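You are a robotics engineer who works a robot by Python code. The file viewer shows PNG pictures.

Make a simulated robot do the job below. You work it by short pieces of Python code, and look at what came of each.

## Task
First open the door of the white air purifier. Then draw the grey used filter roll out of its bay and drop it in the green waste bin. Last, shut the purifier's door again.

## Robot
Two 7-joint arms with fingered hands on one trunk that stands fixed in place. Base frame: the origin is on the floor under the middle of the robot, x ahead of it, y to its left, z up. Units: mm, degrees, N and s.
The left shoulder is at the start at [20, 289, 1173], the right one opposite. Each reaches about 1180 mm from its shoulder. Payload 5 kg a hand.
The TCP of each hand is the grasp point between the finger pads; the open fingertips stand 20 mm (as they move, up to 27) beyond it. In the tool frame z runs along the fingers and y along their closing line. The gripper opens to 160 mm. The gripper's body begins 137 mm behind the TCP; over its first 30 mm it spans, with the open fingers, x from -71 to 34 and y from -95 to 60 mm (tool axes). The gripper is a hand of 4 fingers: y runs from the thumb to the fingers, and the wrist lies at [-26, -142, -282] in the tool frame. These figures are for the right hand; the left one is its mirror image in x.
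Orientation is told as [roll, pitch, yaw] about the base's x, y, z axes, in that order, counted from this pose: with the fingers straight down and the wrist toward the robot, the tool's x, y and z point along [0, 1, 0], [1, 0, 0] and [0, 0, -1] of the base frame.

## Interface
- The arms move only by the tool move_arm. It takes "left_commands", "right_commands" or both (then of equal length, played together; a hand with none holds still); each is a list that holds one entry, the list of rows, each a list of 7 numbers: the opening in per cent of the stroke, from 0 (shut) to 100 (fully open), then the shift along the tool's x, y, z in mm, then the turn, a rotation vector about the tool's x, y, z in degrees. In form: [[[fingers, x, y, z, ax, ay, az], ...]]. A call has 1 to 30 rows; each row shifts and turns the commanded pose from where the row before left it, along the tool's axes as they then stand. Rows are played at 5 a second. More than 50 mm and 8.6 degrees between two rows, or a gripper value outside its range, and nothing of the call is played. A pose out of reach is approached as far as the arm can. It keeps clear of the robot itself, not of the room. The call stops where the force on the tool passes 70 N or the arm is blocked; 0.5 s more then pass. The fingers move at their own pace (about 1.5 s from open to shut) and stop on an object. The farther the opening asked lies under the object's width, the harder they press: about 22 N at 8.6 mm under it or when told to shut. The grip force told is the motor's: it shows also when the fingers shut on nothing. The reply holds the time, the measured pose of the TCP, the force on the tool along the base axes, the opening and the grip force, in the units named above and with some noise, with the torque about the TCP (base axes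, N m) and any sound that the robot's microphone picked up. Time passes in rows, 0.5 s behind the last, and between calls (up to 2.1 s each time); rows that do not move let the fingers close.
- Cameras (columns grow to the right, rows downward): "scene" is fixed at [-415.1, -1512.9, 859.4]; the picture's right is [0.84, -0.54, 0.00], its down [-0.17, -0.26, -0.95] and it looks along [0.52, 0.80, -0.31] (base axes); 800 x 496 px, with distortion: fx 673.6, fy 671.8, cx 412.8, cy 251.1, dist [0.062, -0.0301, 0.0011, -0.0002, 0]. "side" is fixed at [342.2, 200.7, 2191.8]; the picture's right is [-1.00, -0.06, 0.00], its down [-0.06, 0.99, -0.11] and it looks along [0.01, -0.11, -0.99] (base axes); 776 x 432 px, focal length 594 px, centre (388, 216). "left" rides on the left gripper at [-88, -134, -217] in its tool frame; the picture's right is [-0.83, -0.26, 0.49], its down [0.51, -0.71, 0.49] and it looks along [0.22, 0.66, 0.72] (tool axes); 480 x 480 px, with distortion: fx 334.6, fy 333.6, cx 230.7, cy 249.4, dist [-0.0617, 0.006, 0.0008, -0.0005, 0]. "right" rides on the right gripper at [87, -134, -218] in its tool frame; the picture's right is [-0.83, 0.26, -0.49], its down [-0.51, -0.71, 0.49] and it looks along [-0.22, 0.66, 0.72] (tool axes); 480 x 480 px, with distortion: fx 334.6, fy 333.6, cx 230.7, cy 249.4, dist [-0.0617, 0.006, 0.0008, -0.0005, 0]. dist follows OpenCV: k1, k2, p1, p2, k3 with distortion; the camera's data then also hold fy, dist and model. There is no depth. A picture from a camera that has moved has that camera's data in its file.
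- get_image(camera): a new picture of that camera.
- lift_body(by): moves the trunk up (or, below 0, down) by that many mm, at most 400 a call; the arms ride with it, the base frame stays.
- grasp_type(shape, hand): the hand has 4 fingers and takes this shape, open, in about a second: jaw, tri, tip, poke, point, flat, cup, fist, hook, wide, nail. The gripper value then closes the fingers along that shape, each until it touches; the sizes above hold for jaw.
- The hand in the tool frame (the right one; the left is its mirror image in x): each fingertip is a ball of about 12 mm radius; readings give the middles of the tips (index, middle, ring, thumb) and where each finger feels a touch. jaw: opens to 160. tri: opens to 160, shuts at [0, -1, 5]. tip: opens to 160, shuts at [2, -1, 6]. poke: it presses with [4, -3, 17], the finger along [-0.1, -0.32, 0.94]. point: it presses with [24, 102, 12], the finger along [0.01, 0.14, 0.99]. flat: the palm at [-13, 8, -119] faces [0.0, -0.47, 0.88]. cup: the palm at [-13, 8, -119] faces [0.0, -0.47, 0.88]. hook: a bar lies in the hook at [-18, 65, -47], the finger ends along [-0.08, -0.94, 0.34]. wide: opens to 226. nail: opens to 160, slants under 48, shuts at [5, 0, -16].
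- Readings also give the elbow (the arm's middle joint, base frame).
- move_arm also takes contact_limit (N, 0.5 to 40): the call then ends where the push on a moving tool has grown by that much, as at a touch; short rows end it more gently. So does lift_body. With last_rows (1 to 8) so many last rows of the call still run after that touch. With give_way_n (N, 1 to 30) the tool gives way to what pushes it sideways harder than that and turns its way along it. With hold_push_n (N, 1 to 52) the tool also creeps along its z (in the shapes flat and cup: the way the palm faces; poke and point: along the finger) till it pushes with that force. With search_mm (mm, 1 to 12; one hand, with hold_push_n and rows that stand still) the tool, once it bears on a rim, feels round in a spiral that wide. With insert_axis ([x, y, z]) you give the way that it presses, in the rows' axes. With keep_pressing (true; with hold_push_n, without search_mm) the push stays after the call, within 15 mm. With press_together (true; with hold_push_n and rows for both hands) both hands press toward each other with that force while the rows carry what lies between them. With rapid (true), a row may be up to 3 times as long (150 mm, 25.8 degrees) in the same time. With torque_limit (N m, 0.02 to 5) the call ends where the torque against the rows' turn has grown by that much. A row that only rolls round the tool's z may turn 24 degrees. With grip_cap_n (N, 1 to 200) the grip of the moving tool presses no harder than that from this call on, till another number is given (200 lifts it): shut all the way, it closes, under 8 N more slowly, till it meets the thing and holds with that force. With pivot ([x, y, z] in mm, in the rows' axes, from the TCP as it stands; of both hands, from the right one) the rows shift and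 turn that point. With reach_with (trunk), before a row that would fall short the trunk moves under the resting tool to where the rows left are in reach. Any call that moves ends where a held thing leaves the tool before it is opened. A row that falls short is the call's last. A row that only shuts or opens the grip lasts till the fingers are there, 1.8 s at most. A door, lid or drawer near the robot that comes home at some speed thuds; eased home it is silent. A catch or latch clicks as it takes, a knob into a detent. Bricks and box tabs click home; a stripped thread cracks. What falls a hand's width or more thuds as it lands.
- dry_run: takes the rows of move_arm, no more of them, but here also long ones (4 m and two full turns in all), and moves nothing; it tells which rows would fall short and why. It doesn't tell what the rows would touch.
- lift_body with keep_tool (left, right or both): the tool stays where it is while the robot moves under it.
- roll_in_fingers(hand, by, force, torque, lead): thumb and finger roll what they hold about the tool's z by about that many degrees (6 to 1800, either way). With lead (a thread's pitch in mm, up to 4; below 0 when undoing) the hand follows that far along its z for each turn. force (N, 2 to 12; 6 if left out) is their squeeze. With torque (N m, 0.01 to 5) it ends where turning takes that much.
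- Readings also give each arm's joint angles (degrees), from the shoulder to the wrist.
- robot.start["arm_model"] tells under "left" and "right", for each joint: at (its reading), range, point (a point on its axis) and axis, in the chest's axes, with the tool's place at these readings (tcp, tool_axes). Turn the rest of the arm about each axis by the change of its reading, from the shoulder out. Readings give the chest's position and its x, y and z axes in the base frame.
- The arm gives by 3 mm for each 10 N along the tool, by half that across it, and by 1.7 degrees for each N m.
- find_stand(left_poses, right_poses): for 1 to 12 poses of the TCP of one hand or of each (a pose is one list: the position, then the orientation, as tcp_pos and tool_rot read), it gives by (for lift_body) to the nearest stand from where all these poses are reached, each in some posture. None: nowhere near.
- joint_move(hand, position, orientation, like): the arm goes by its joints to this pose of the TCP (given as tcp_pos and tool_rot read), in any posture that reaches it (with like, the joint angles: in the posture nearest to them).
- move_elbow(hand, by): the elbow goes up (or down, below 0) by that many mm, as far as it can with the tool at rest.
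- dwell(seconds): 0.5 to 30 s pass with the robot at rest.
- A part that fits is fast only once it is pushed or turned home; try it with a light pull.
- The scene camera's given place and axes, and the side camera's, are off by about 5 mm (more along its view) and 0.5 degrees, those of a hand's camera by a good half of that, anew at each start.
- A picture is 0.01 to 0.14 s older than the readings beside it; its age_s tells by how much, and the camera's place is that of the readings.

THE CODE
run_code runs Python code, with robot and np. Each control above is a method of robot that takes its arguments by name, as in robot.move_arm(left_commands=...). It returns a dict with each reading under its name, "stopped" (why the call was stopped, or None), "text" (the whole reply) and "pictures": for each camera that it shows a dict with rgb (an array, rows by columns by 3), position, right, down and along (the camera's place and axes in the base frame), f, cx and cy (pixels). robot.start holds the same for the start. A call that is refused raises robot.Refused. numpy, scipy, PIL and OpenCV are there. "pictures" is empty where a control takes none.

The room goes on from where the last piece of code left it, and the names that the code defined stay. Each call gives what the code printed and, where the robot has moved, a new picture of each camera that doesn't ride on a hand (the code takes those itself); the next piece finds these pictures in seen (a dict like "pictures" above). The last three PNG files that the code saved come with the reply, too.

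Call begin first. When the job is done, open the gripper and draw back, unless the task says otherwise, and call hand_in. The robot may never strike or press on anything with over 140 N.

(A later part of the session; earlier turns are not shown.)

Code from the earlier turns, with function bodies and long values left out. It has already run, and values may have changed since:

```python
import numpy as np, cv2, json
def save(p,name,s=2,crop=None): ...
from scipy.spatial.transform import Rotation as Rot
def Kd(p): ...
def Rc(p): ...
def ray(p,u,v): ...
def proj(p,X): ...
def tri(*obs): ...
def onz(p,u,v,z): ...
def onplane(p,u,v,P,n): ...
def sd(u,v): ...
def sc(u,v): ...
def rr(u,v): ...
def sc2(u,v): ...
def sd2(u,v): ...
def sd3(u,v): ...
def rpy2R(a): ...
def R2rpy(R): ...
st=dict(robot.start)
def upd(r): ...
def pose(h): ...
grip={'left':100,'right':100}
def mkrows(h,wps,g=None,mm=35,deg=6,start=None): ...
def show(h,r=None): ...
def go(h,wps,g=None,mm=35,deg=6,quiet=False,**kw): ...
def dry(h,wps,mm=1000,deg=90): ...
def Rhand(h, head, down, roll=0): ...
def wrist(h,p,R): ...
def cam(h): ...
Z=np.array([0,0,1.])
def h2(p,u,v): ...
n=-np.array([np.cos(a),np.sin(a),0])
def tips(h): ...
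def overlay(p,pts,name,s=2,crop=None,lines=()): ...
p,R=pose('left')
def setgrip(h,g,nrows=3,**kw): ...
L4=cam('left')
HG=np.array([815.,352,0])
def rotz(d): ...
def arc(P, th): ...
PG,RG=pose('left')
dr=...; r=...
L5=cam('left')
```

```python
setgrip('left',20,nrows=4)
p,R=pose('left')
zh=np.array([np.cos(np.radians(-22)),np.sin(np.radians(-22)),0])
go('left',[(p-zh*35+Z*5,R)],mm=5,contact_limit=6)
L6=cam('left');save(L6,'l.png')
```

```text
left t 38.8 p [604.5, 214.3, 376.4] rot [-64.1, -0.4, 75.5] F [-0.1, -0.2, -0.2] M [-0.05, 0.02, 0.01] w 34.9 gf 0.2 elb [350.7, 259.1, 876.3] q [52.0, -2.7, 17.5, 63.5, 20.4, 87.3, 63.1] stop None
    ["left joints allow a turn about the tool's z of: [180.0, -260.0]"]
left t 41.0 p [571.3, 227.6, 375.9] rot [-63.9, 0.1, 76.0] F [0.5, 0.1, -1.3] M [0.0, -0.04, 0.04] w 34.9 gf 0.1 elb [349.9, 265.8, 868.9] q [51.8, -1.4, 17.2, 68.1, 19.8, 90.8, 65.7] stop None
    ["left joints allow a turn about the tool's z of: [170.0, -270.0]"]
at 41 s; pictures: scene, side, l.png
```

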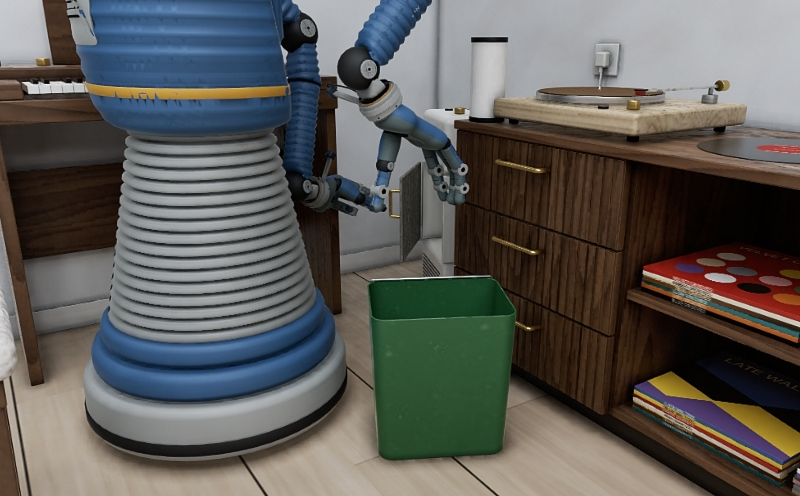

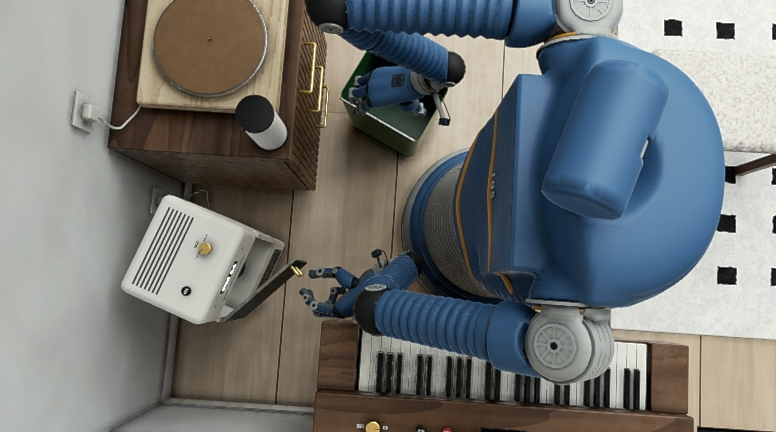

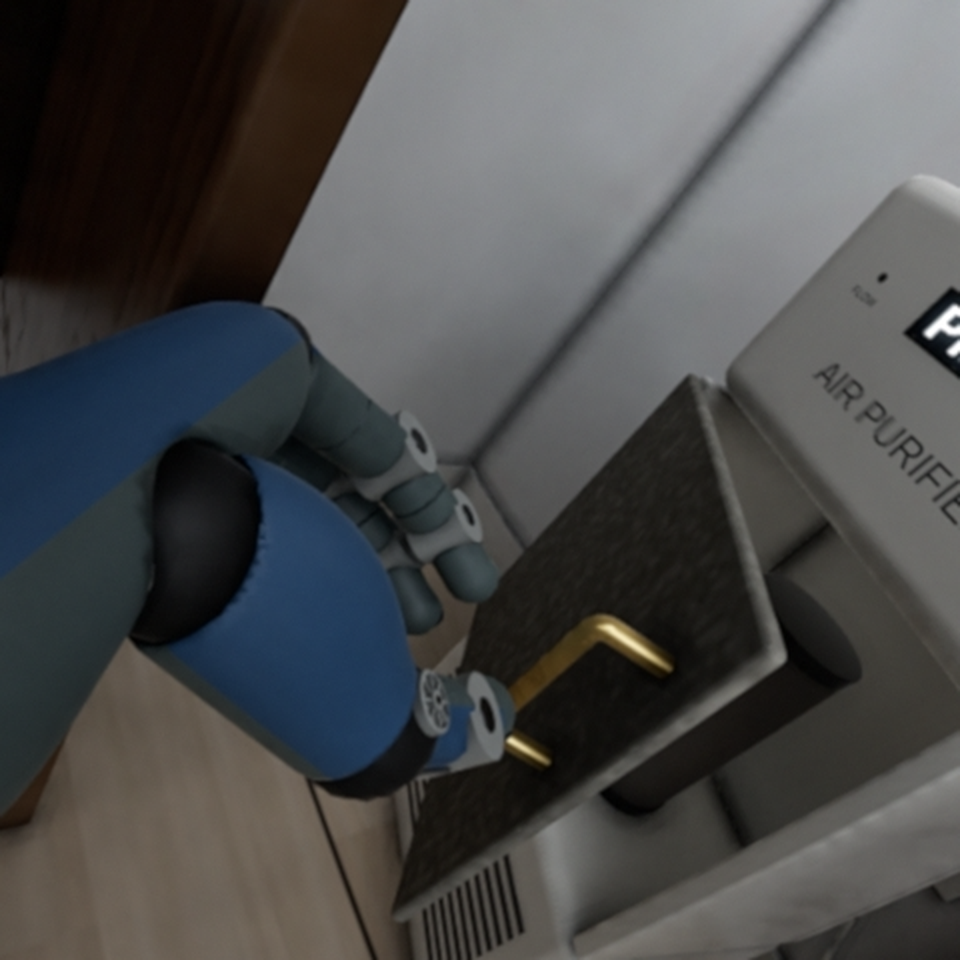

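```python
print('door corner',onz(*h2(L6,783,655),460), 'handle',onz(*h2(L6,600,626),412))
p,R=pose('left')
go('left',[(p+np.array([-8,-15,40]),R)],mm=10,contact_limit=6)
go('left',[((570,120,490),Rhand('left',5,45))],mm=20,deg=4)
L7=cam('left');save(L7,'l.png')
```

```text
door corner [620.8 160.7 460. ] handle [610.  206.9 412. ]
left t 43.3 p [563.7, 213.9, 417.0] rot [-63.8, 0.1, 76.1] F [0.3, 0.5, 0.0] M [-0.04, 0.0, 0.0] w 34.9 gf 0.0 elb [375.3, 268.0, 901.2] q [56.6, -1.3, 18.4, 77.4, 20.8, 95.8, 65.9] stop None
    ["left joints allow a turn about the tool's z of: [150.0, -300.0]"]
left t 45.3 p [569.9, 117.8, 489.9] rot [-44.8, 0.0, 95.2] F [0.7, 0.8, -0.2] M [-0.02, -0.03, -0.03] w 34.9 gf 0.0 elb [424.9, 226.1, 983.7] q [68.3, -5.2, 40.2, 83.1, 49.9, 97.1, 46.0] stop None
    ["left joints allow a turn about the tool's z of: [260.0, -210.0]"]
at 45 s; pictures: scene, side, l.png
```

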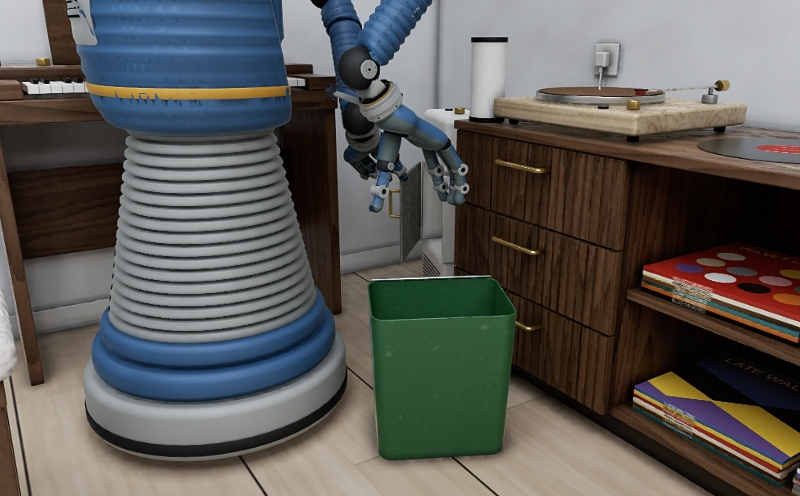

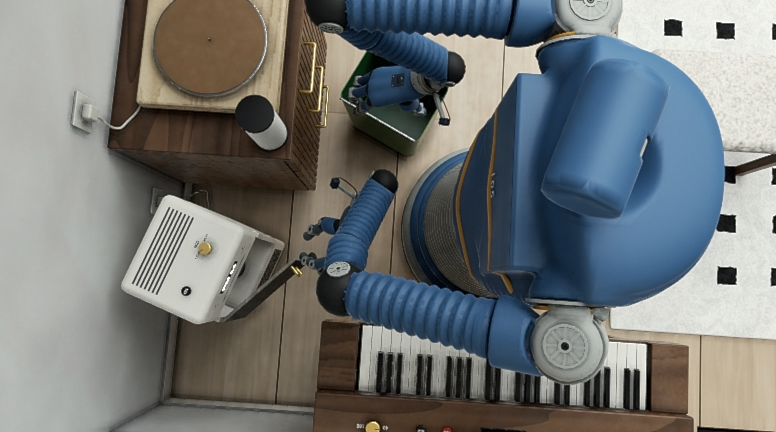

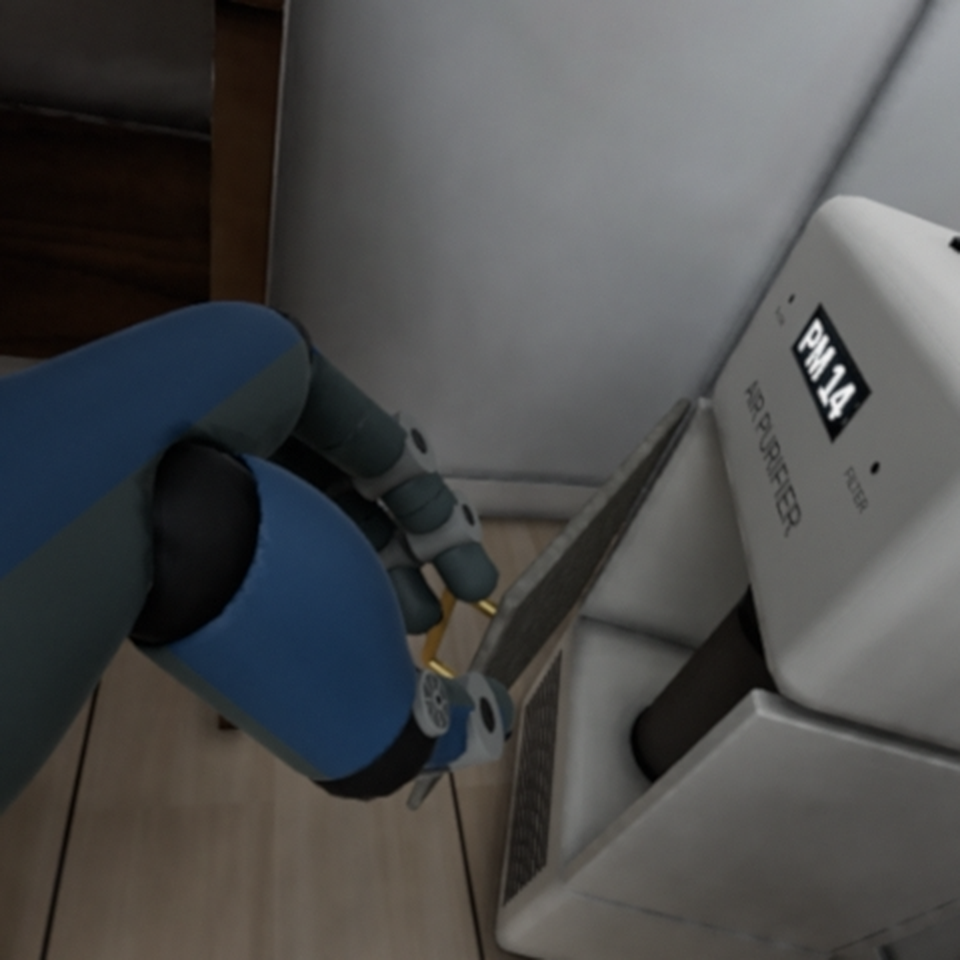

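```python
print('roll top',tri(h2(L5,777,610),h2(L6,812,625)))
print('roll top on z', [onz(*h2(L5,777,610),z) for z in (380,390,400,410)])
Rp=Rhand('left',8,50)
go('left',[((600,95,490),Rp)],g=4,mm=15,deg=3)
go('left',[((660,88,440),Rp)],mm=6,contact_limit=4)
L8=cam('left');save(L8,'l.png');print(tips('left'))
```

```text
roll top (array([861.8, 190.1, 394.7]), array([0.1, 0.1]))
roll top on z [array([904.1, 196.5, 380. ]), array([875.5, 192.2, 390. ]), array([846.9, 187.8, 400. ]), array([818.3, 183.5, 410. ])]
left t 46.6 p [599.3, 96.6, 491.3] rot [-40.1, -0.3, 97.8] F [0.6, 0.0, 0.4] M [-0.02, 0.0, -0.03] w 7.4 gf 0.1 elb [421.0, 216.2, 994.0] q [69.3, -6.5, 44.0, 76.5, 55.1, 94.5, 37.8] stop None
    ["left joints allow a turn about the tool's z of: [250.0, -210.0]"]
left t 50.5 p [655.6, 85.9, 444.6] rot [-40.2, 0.5, 98.1] F [-0.5, -1.0, -0.5] M [0.03, -0.04, 0.1] w 5.3 gf 0.0 elb [400.3, 186.5, 958.2] q [63.7, -10.3, 42.8, 58.4, 54.1, 86.8, 29.3] stop stopped in row 14 (left hand): the force on the tool changed by as much as was asked; the commanded pose now lies on the row's line, as far along as the tool got
    ['left_touch: [-, [7.6, 70.0, -37.0], -, -]', "left joints allow a turn about the tool's z of: [240.0, -210.0]", "stopped in row 14 (left hand): the force on the tool changed by as much as was asked; the commanded pose now lies on the row's line, as far along as the tool got"]
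[[669.6 102.8 449. ]
 [646.5  98.9 430.2]
 [567.6  63.  482.4]
 [661.8  69.2 440.7]]
at 51 s; pictures: scene, side, l.png
```

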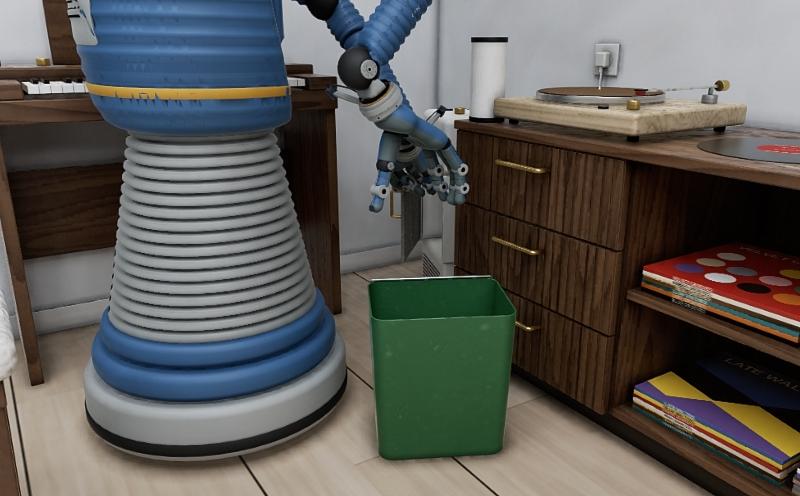

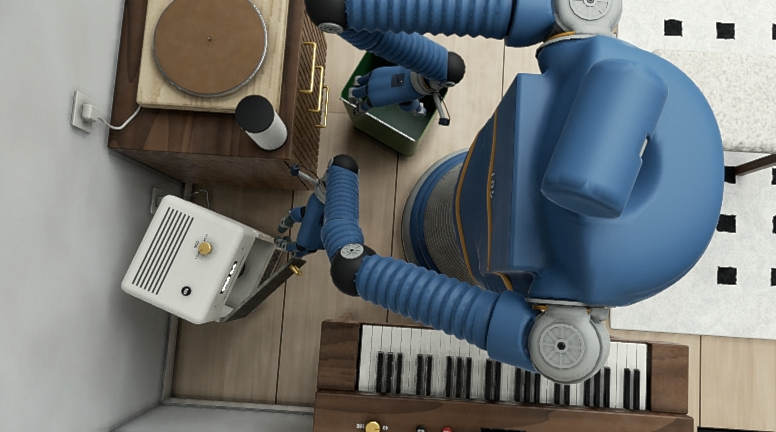

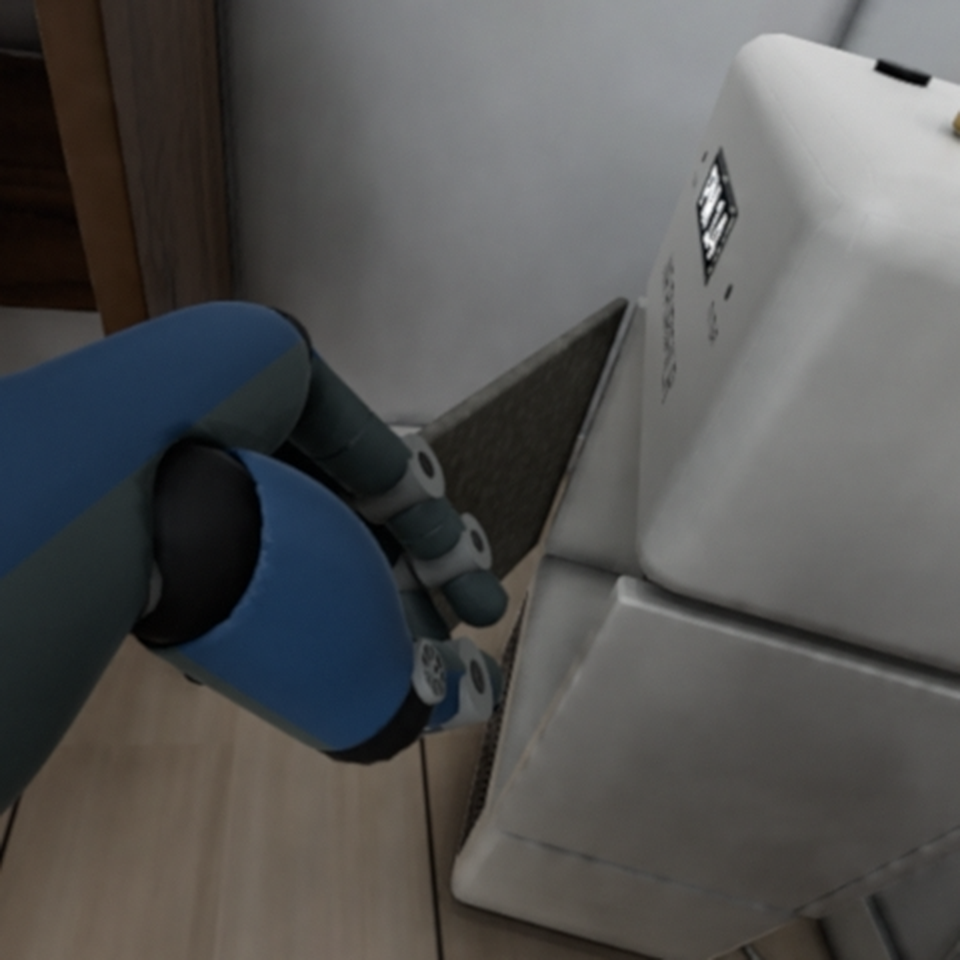

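```python
go('left',[((660,77,445),Rp),((678,88,437),Rp)],mm=4,contact_limit=5)
if not st['stopped']:
    go('left',[((682,130,428),Rhand('left',10,52))],mm=5,contact_limit=8)
if not st['stopped']:
    go('left',[((680,200,422),Rhand('left',13,58))],mm=5,contact_limit=8)
L9=cam('left');save(L9,'l.png')
```

```text
left t 52.4 p [662.8, 78.8, 441.7] rot [-39.7, -0.1, 98.2] F [-1.6, -2.4, -0.3] M [0.04, -0.06, 0.16] w 6.2 gf 0.0 elb [393.1, 172.8, 950.5] q [62.7, -11.8, 42.9, 54.5, 54.8, 86.3, 26.7] stop stopped in row 7 (left hand): the force on the tool changed by as much as was asked; the commanded pose now lies on the row's line, as far along as the tool got
    ['left_touch: [-, [6.7, 72.3, -38.9], -, -]', "left joints allow a turn about the tool's z of: [240.0, -210.0]", "stopped in row 7 (left hand): the force on the tool changed by as much as was asked; the commanded pose now lies on the row's line, as far along as the tool got"]
at 52 s; pictures: scene, side, l.png
```

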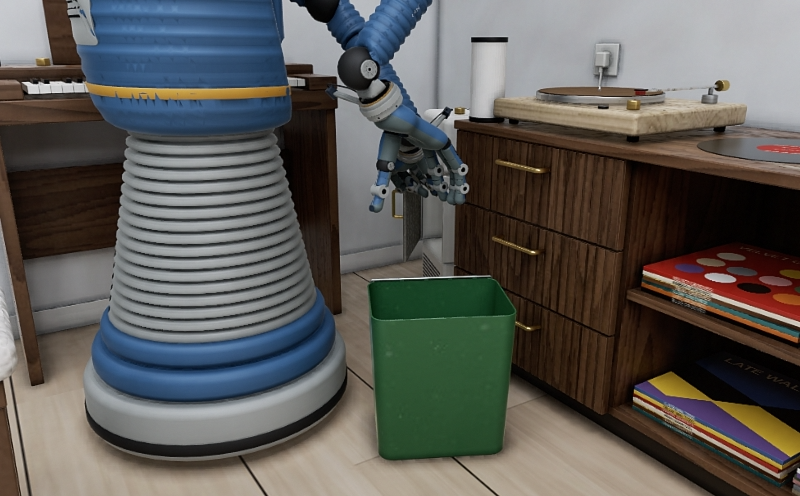

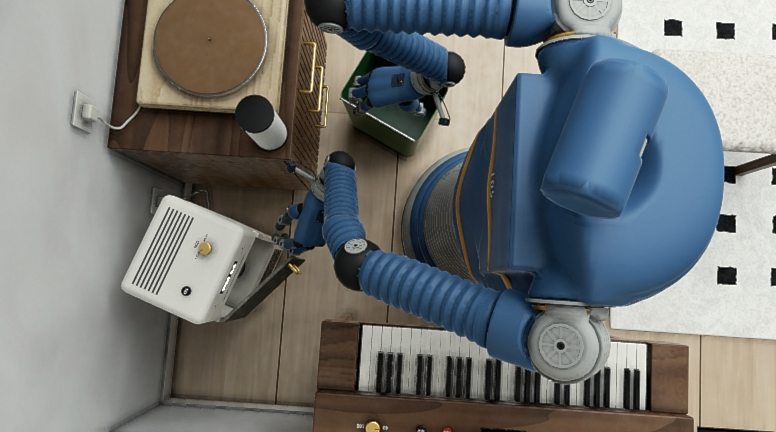

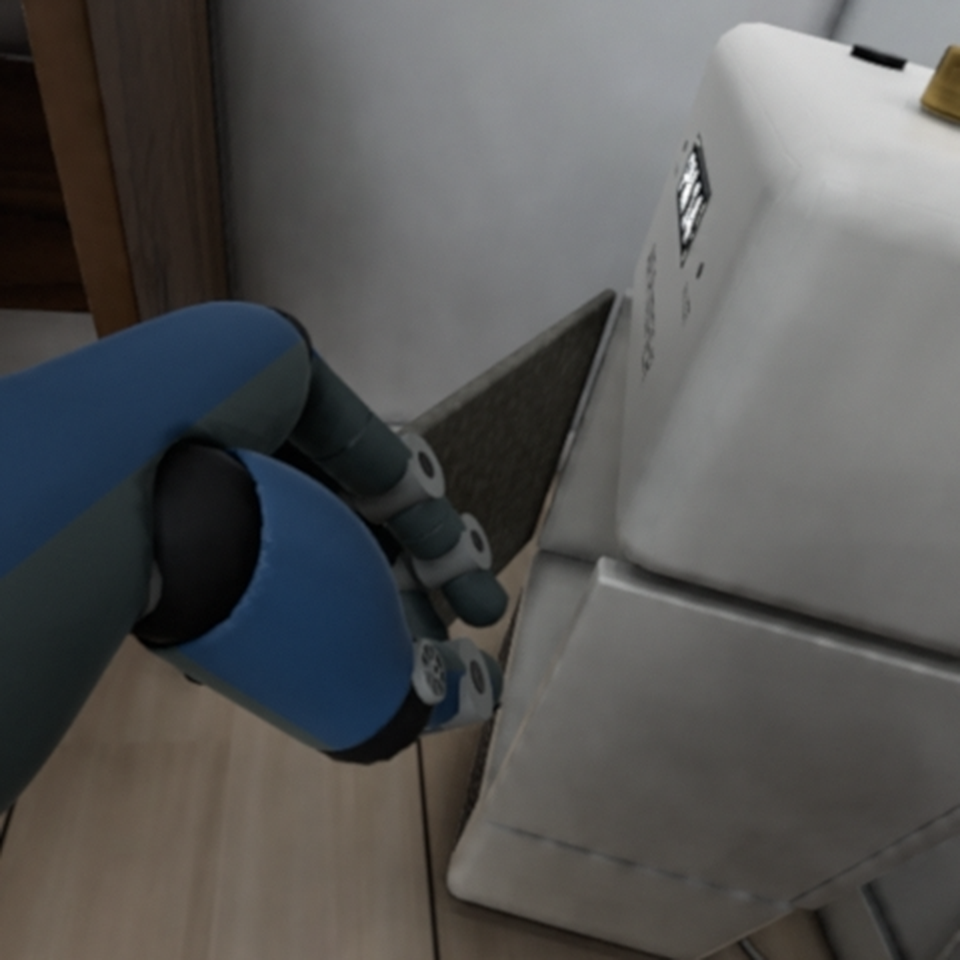

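```python
p,R=pose('left')
go('left',[(p+np.array([-3,-6,3]),R),(p+np.array([-3,-6,30]),R)],mm=5,contact_limit=6)
Rq=Rhand('left',6,58)
if not st['stopped']:
    go('left',[((680,100,478),Rq)],mm=5,deg=2,contact_limit=5)
if not st['stopped']:
    go('left',[((680,100,452),Rq)],mm=4,contact_limit=4)
L9=cam('left');save(L9,'l.png');print(tips('left'))
```

```text
left t 54.6 p [658.6, 73.5, 473.9] rot [-39.6, -0.1, 97.9] F [0.2, 0.1, 0.4] M [0.01, -0.01, 0.01] w 5.4 gf 0.1 elb [411.2, 183.9, 979.6] q [66.7, -10.4, 44.1, 61.8, 55.8, 89.1, 28.7] stop None
    ["left joints allow a turn about the tool's z of: [240.0, -210.0]"]
left t 57.1 p [679.8, 99.6, 478.2] rot [-32.2, 0.1, 96.1] F [0.5, -0.4, 0.0] M [0.01, 0.0, 0.0] w 5.4 gf 0.0 elb [427.7, 219.1, 1003.6] q [70.5, -6.0, 46.0, 64.0, 59.2, 84.9, 19.3] stop None
    ["left joints allow a turn about the tool's z of: [270.0, -220.0]"]
left t 59.1 p [680.8, 101.0, 452.9] rot [-32.1, -0.1, 95.7] F [-0.2, 0.5, -0.1] M [0.02, 0.04, 0.01] w 5.4 gf 0.0 elb [419.9, 209.2, 982.7] q [67.6, -7.1, 44.9, 59.6, 58.3, 83.0, 18.2] stop None
    ['left_touch: [-, [25.1, 63.3, -34.5], -, -]', "left joints allow a turn about the tool's z of: [270.0, -220.0]"]
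[[695.9 117.3 455.1]
 [669.3 114.9 437.9]
 [598.1  82.  502.9]
 [685.7  84.  448.4]]
at 59 s; pictures: scene, side, l.png
```

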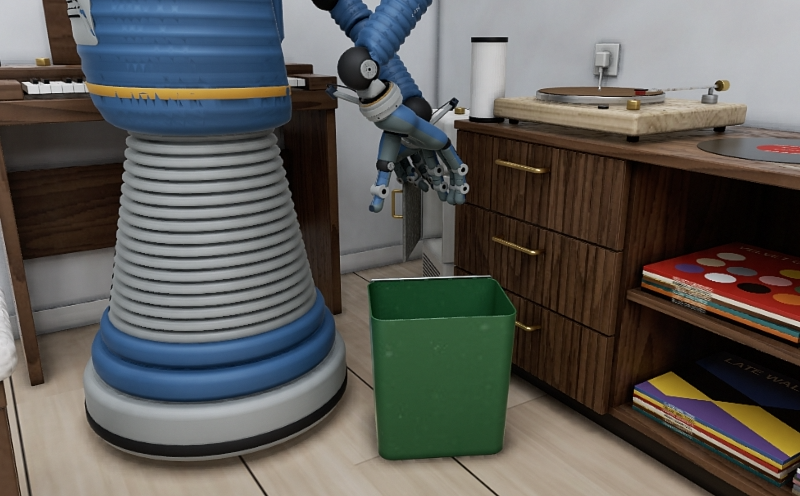

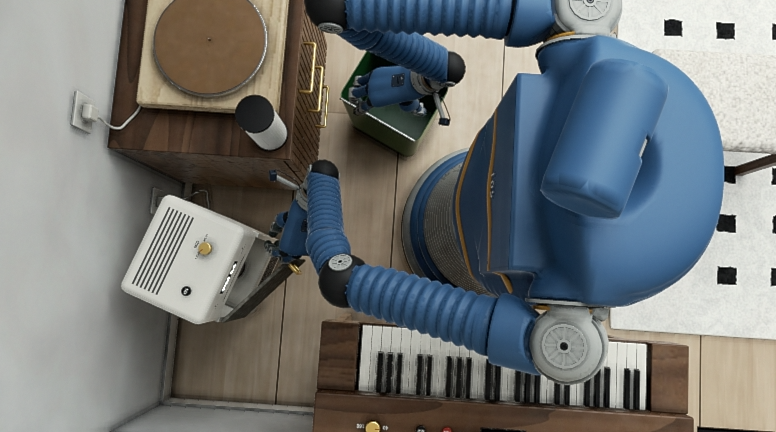

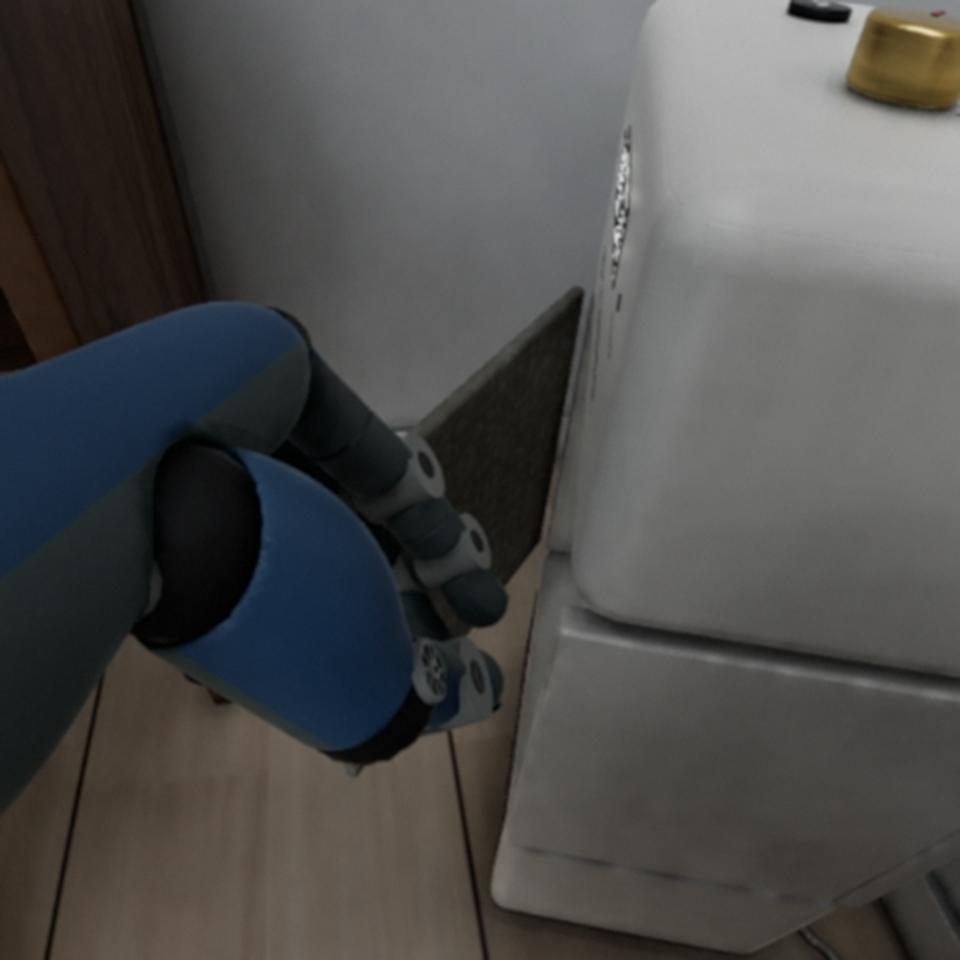

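```python
go('left',[((670,135,445),Rq)],mm=5,contact_limit=7)
if not st['stopped']:
    go('left',[((675,200,425),Rhand('left',10,58))],mm=5,contact_limit=7)
L9=cam('left');save(L9,'l.png')
```

```text
left t 61.2 p [669.5, 134.7, 444.8] rot [-32.0, -0.1, 96.2] F [-0.7, -0.5, -1.0] M [-0.01, 0.0, 0.01] w 5.4 gf 0.1 elb [425.4, 236.2, 985.1] q [68.1, -3.9, 43.7, 63.9, 57.1, 82.4, 21.0] stop None
    ["left joints allow a turn about the tool's z of: [270.0, -220.0]"]
left t 64.5 p [675.3, 202.6, 422.8] rot [-31.7, -0.1, 100.0] F [0.6, 0.4, 0.7] M [0.03, 0.0, 0.01] w 5.3 gf 0.0 elb [424.8, 268.8, 978.1] q [67.3, 0.5, 42.8, 62.9, 57.2, 79.5, 21.3] stop None
    ["left joints allow a turn about the tool's z of: [280.0, -220.0]"]
at 65 s; pictures: scene, side, l.png
```

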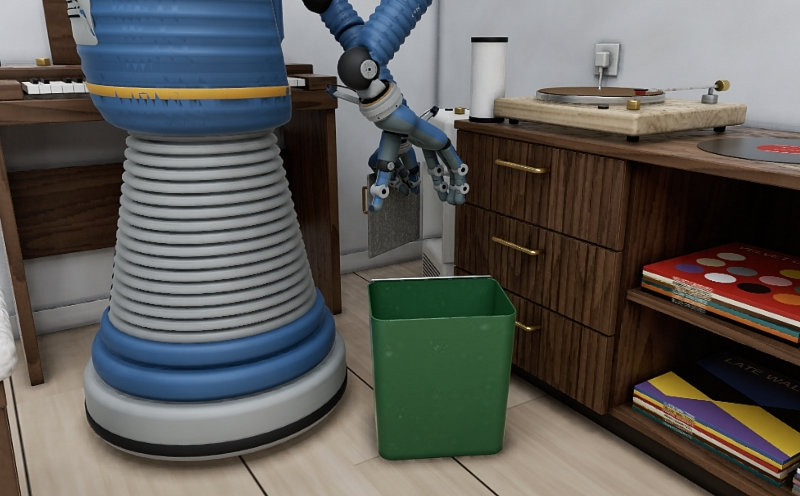

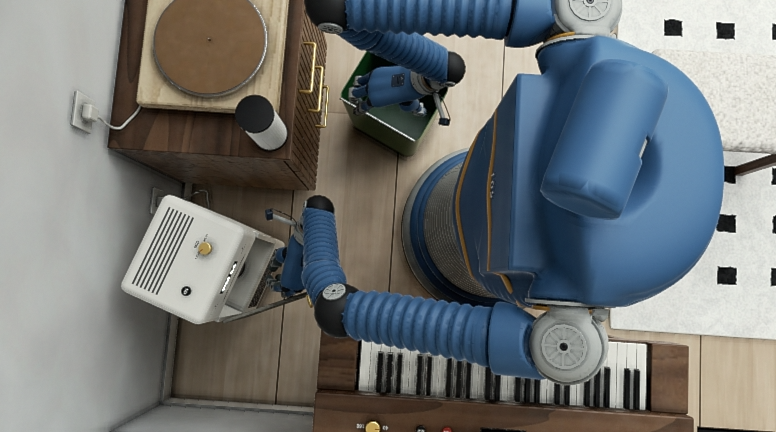

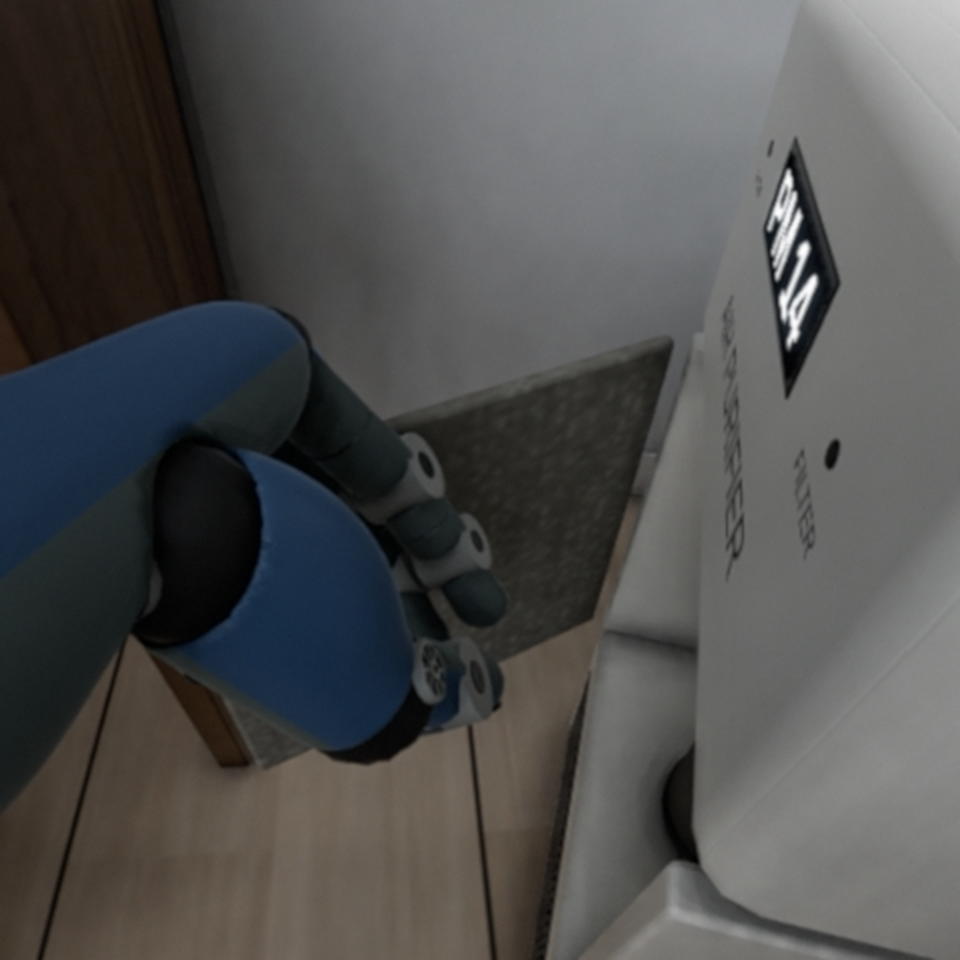

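```python
go('left',[((682,280,422),Rhand('left',10,60))],mm=5,contact_limit=6)
if not st['stopped']:
    go('left',[((690,345,422),Rhand('left',10,60))],mm=5,contact_limit=5)
L9=cam('left');save(L9,'l.png')
```

```text
left t 68.4 p [682.0, 279.8, 424.6] rot [-30.2, -0.1, 99.9] F [0.4, -0.3, -0.1] M [0.03, 0.01, 0.01] w 5.3 gf 0.0 elb [429.3, 326.8, 994.8] q [69.9, 7.5, 40.8, 67.7, 55.9, 75.5, 20.3] stop None
    ["left joints allow a turn about the tool's z of: [300.0, -360.0]"]
left t 72.5 p [690.6, 344.0, 419.2] rot [-29.8, 0.1, 99.8] F [-0.4, 0.1, 0.6] M [-0.02, -0.04, 0.0] w 5.3 gf 0.1 elb [426.6, 365.0, 1002.9] q [71.0, 12.5, 38.9, 68.9, 54.1, 71.3, 19.4] stop None
    ["left joints allow a turn about the tool's z of: [310.0, -360.0]"]
at 72 s; pictures: scene, side, l.png
```

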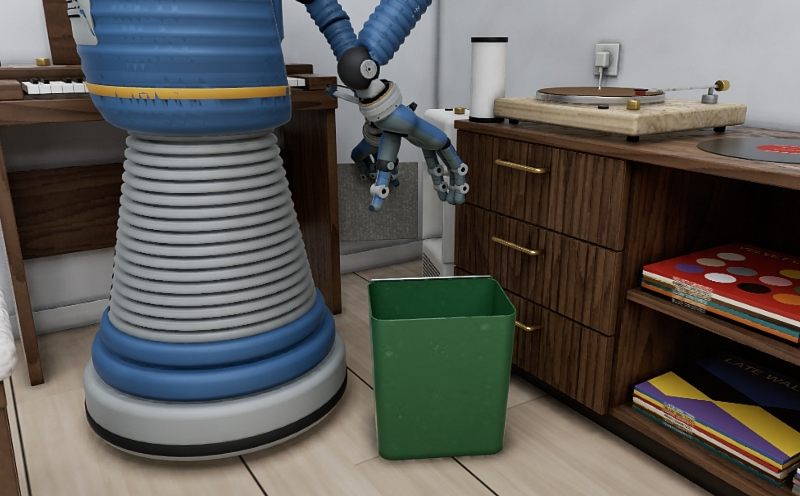

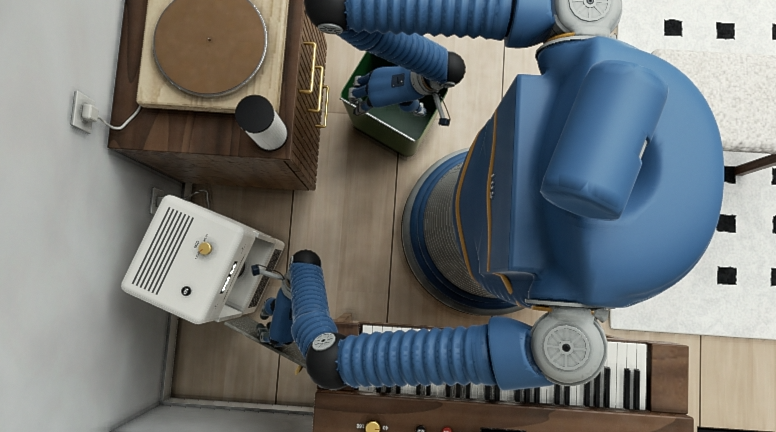

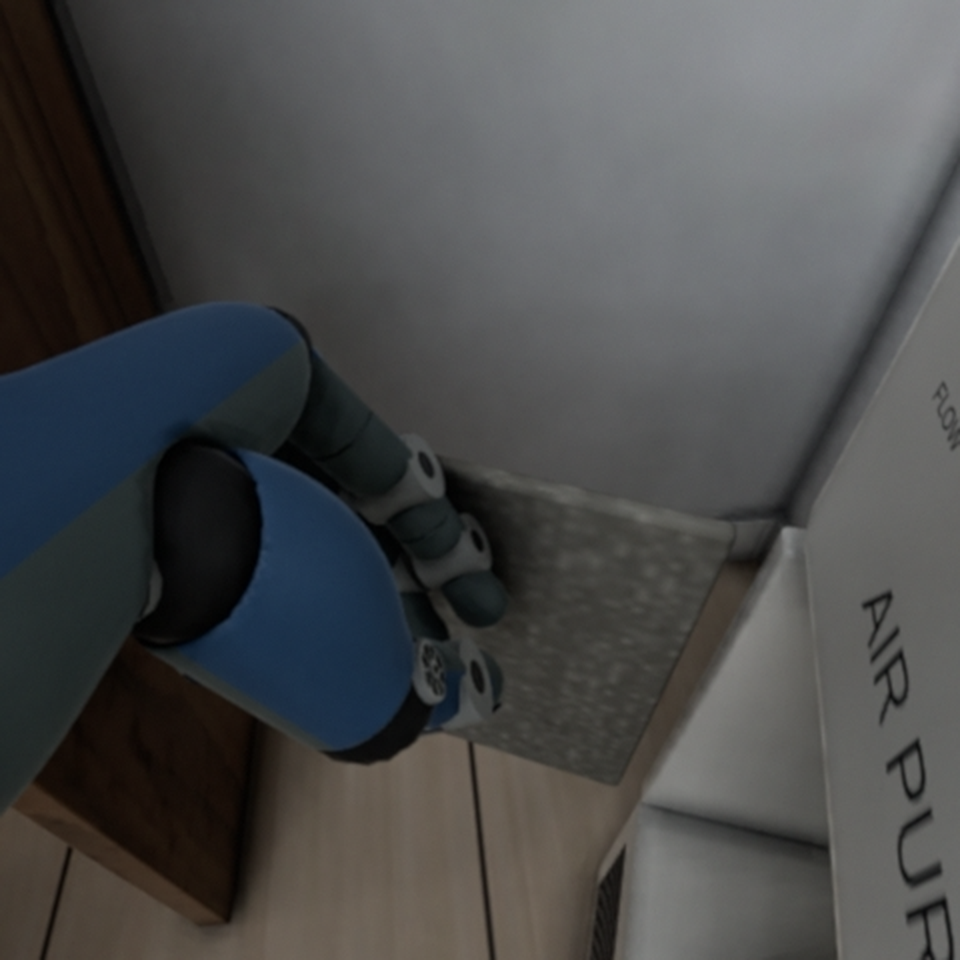

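```python
go('left',[((670,270,430),Rhand('left',5,58))],mm=12,deg=3)
go('left',[((660,230,410),Rhand('left',-20,32))],mm=12,deg=3)
setgrip('left',70)
LA=cam('left');save(LA,'l.png')
go('left',[((680,170,370),Rhand('left',-20,25))],mm=12,deg=3)
LB=cam('left');save(LB,'l2.png')
```

```text
left t 74.6 p [668.4, 267.9, 432.0] rot [-32.2, 0.0, 95.2] F [0.3, 0.0, 1.0] M [0.04, 0.02, 0.0] w 5.3 gf 0.1 elb [429.9, 332.9, 1005.7] q [70.9, 8.4, 39.4, 74.1, 50.3, 76.7, 24.6] stop None
    ["left joints allow a turn about the tool's z of: [290.0, -360.0]"]
left t 77.6 p [661.8, 228.1, 409.6] rot [-58.3, 0.0, 69.7] F [-0.4, 0.1, 0.5] M [0.01, -0.02, -0.02] w 5.3 gf 0.1 elb [393.7, 318.3, 929.0] q [60.8, 6.0, 23.9, 72.8, 10.9, 81.1, 53.3] stop None
    ["left joints allow a turn about the tool's z of: [270.0, -280.0]", 'the left forearm leant on something, up to 28 N']
left t 79.1 p [660.9, 227.2, 409.1] rot [-58.2, 0.2, 69.8] F [0.1, -0.3, -1.1] M [0.02, 0.0, 0.02] w 113.5 gf 0.0 elb [395.1, 323.5, 928.1] q [60.8, 6.0, 24.0, 73.0, 10.9, 81.1, 53.3] stop None
    ["left joints allow a turn about the tool's z of: [270.0, -280.0]", 'the left forearm leant on something, up to 32 N', 'hardest press of base, trunk or arm so far: 32 N']
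left t 80.2 p [664.4, 220.7, 402.8] rot [-59.2, 0.0, 70.1] F [-0.2, -0.7, 0.4] M [0.03, 0.04, 0.07] w 113.5 gf 0.1 elb [388.7, 313.5, 918.8] q [59.2, 4.9, 24.5, 69.8, 11.2, 81.0, 53.3] stop stopped in row 3 (left hand): the arm was blocked; the commanded pose is now the measured one
    ["left joints allow a turn about the tool's z of: [270.0, -270.0]", 'the left forearm leant on something, up to 43 N', 'hardest press of base, trunk or arm so far: 40 N', 'stops so far: 1', 'stopped in row 3 (left hand): the arm was blocked; the commanded pose is now the measured one']
at 80 s; hardest press of base, trunk or arm so far: 40 N; pictures: scene, side, l.png, l2.png
```

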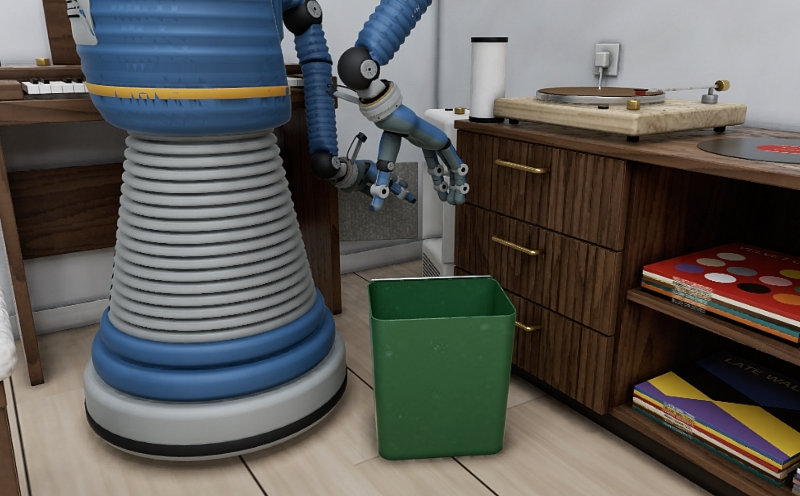

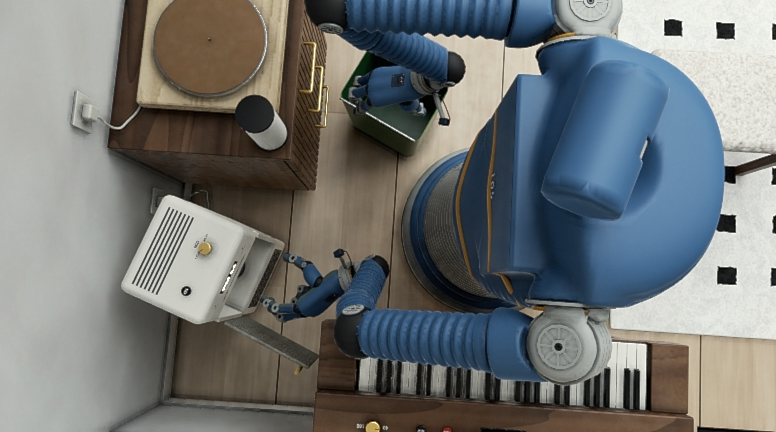

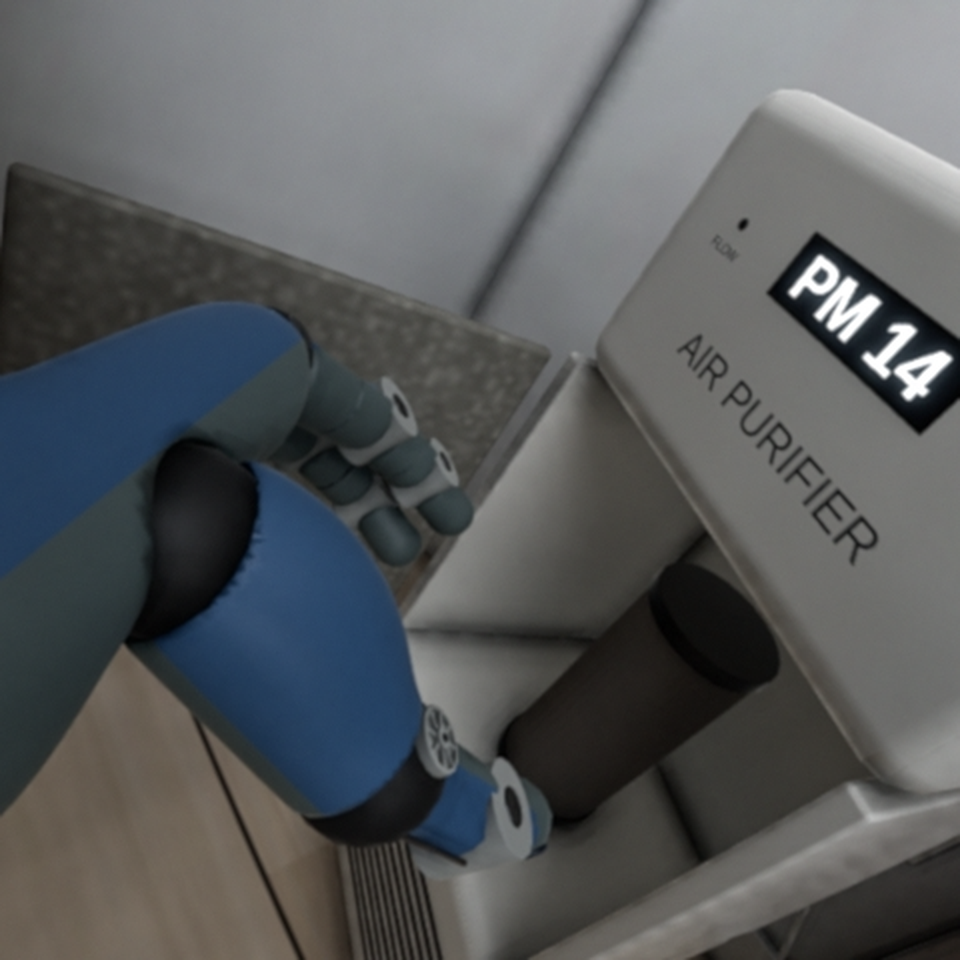

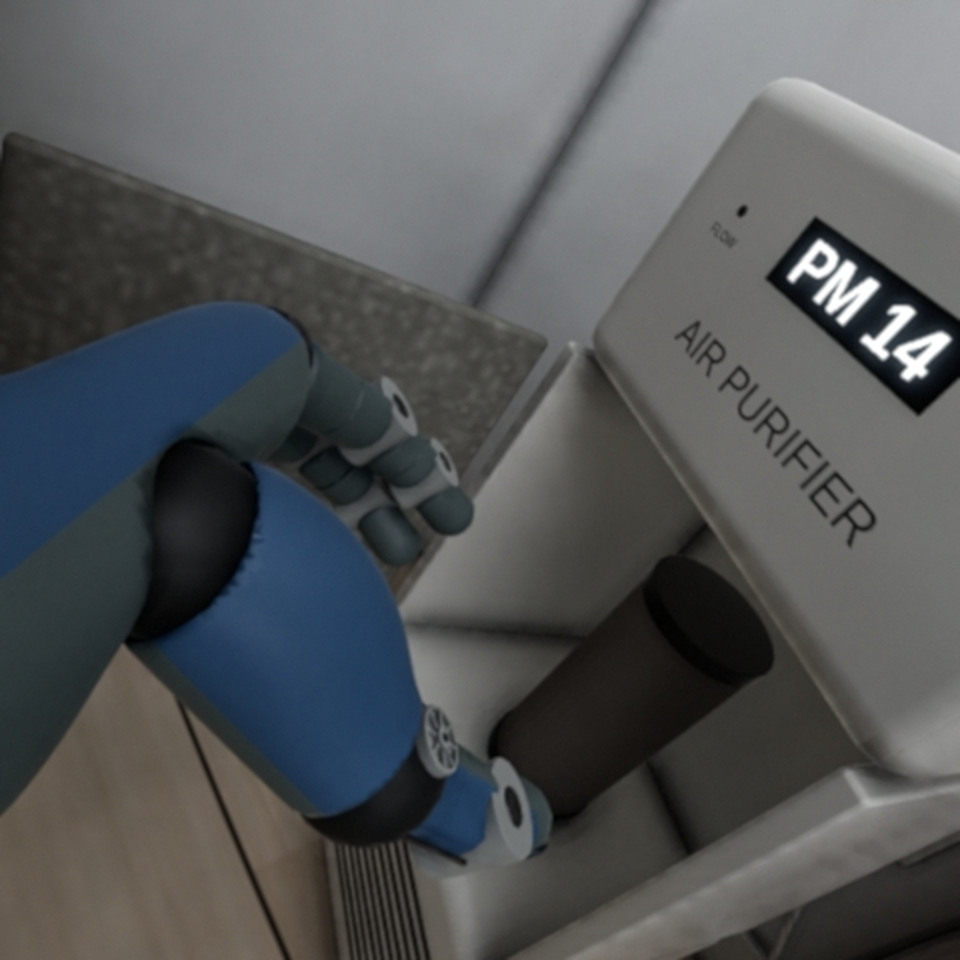

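```python
p,R=pose('left')
r=go('left',[(p+np.array([0,-20,18]),Rhand('left',-17,34))],mm=10,deg=2)
r=go('left',[((660,170,430),Rhand('left',-12,36))],mm=10,deg=2)
r=upd(robot.dwell(seconds=0.5));print(r['text'])
LC=cam('left');save(LC,'l.png')
```

```text
left t 81.3 p [666.0, 201.3, 420.3] rot [-55.9, 0.1, 73.2] F [-0.3, -0.4, -0.7] M [0.04, 0.0, 0.02] w 113.5 gf 0.1 elb [400.4, 304.1, 939.3] q [62.4, 4.0, 27.4, 73.9, 17.1, 82.2, 48.7] stop None
    ["left joints allow a turn about the tool's z of: [270.0, -130.0]", 'hardest press of base, trunk or arm so far: 40 N', 'stops so far: 1']
left t 82.8 p [658.8, 170.8, 431.6] rot [-54.1, -0.1, 77.9] F [0.6, 0.7, -0.8] M [-0.04, 0.04, -0.01] w 113.5 gf 0.2 elb [401.5, 281.5, 941.2] q [62.6, 1.3, 31.4, 73.8, 23.6, 85.2, 45.4] stop None
    ["left joints allow a turn about the tool's z of: [260.0, -140.0]", 'hardest press of base, trunk or arm so far: 40 N', 'stops so far: 1']
time_s: 83.3
left_tcp_pos: [658.8, 170.8, 431.6]
left_tool_rot: [-54.2, -0.1, 77.8]
left_wrist_force: [0.5, -0.4, -0.2]
left_mean force: [0.08, -0.25, -0.04]
left_moment: [0.02, 0.01, -0.03]
left_gripper_width: 113.5
left_finger_force: 0.0
left_shape: tri
left_fingertips: [[-14.7, 68.2, 6.9], [14.5, 67.7, 6.4], [44.7, -10.6, -87.1], [0.0, -70.0, 4.9]]
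left_joint angles: [62.6, 1.4, 31.3, 73.9, 23.5, 85.2, 45.4]
left_elbow: [404.0, 278.3, 940.1]
right_tcp_pos: [366.9, -289.7, 520.0]
right_tool_rot: [0.1, 0.2, 0.0]
right_wrist_force: [0.4, 0.0, -0.2]
right_mean force: [0.06, -0.06, -0.1]
right_moment: [-0.02, -0.04, 0.01]
right_gripper_width: 159.9
right_finger_force: 0.0
right_shape: jaw
right_fingertips: [[11.2, 90.7, 4.8], [-18.6, 91.9, 5.8], [-48.1, 93.0, 0.5], [0.2, -93.7, 3.2]]
right_joint angles: [89.7, 2.1, -3.0, 131.1, -3.7, 78.7, 0.8]
right_elbow: [467.1, -306.5, 1133.9]
trunk travel left (down, up): [-175.0, 515.0]
chest position: [7.9, -1.2, 1173.0]
chest axes: [[1.0, 0.0, -0.0065], [0.0, 1.0, 0.0008], [0.0065, -0.0008, 1.0]]
hardest press of base, trunk or arm so far: 40 N
stops so far: 1
at 83 s; hardest press of base, trunk or arm so far: 40 N; pictures: scene, side, l.png
```

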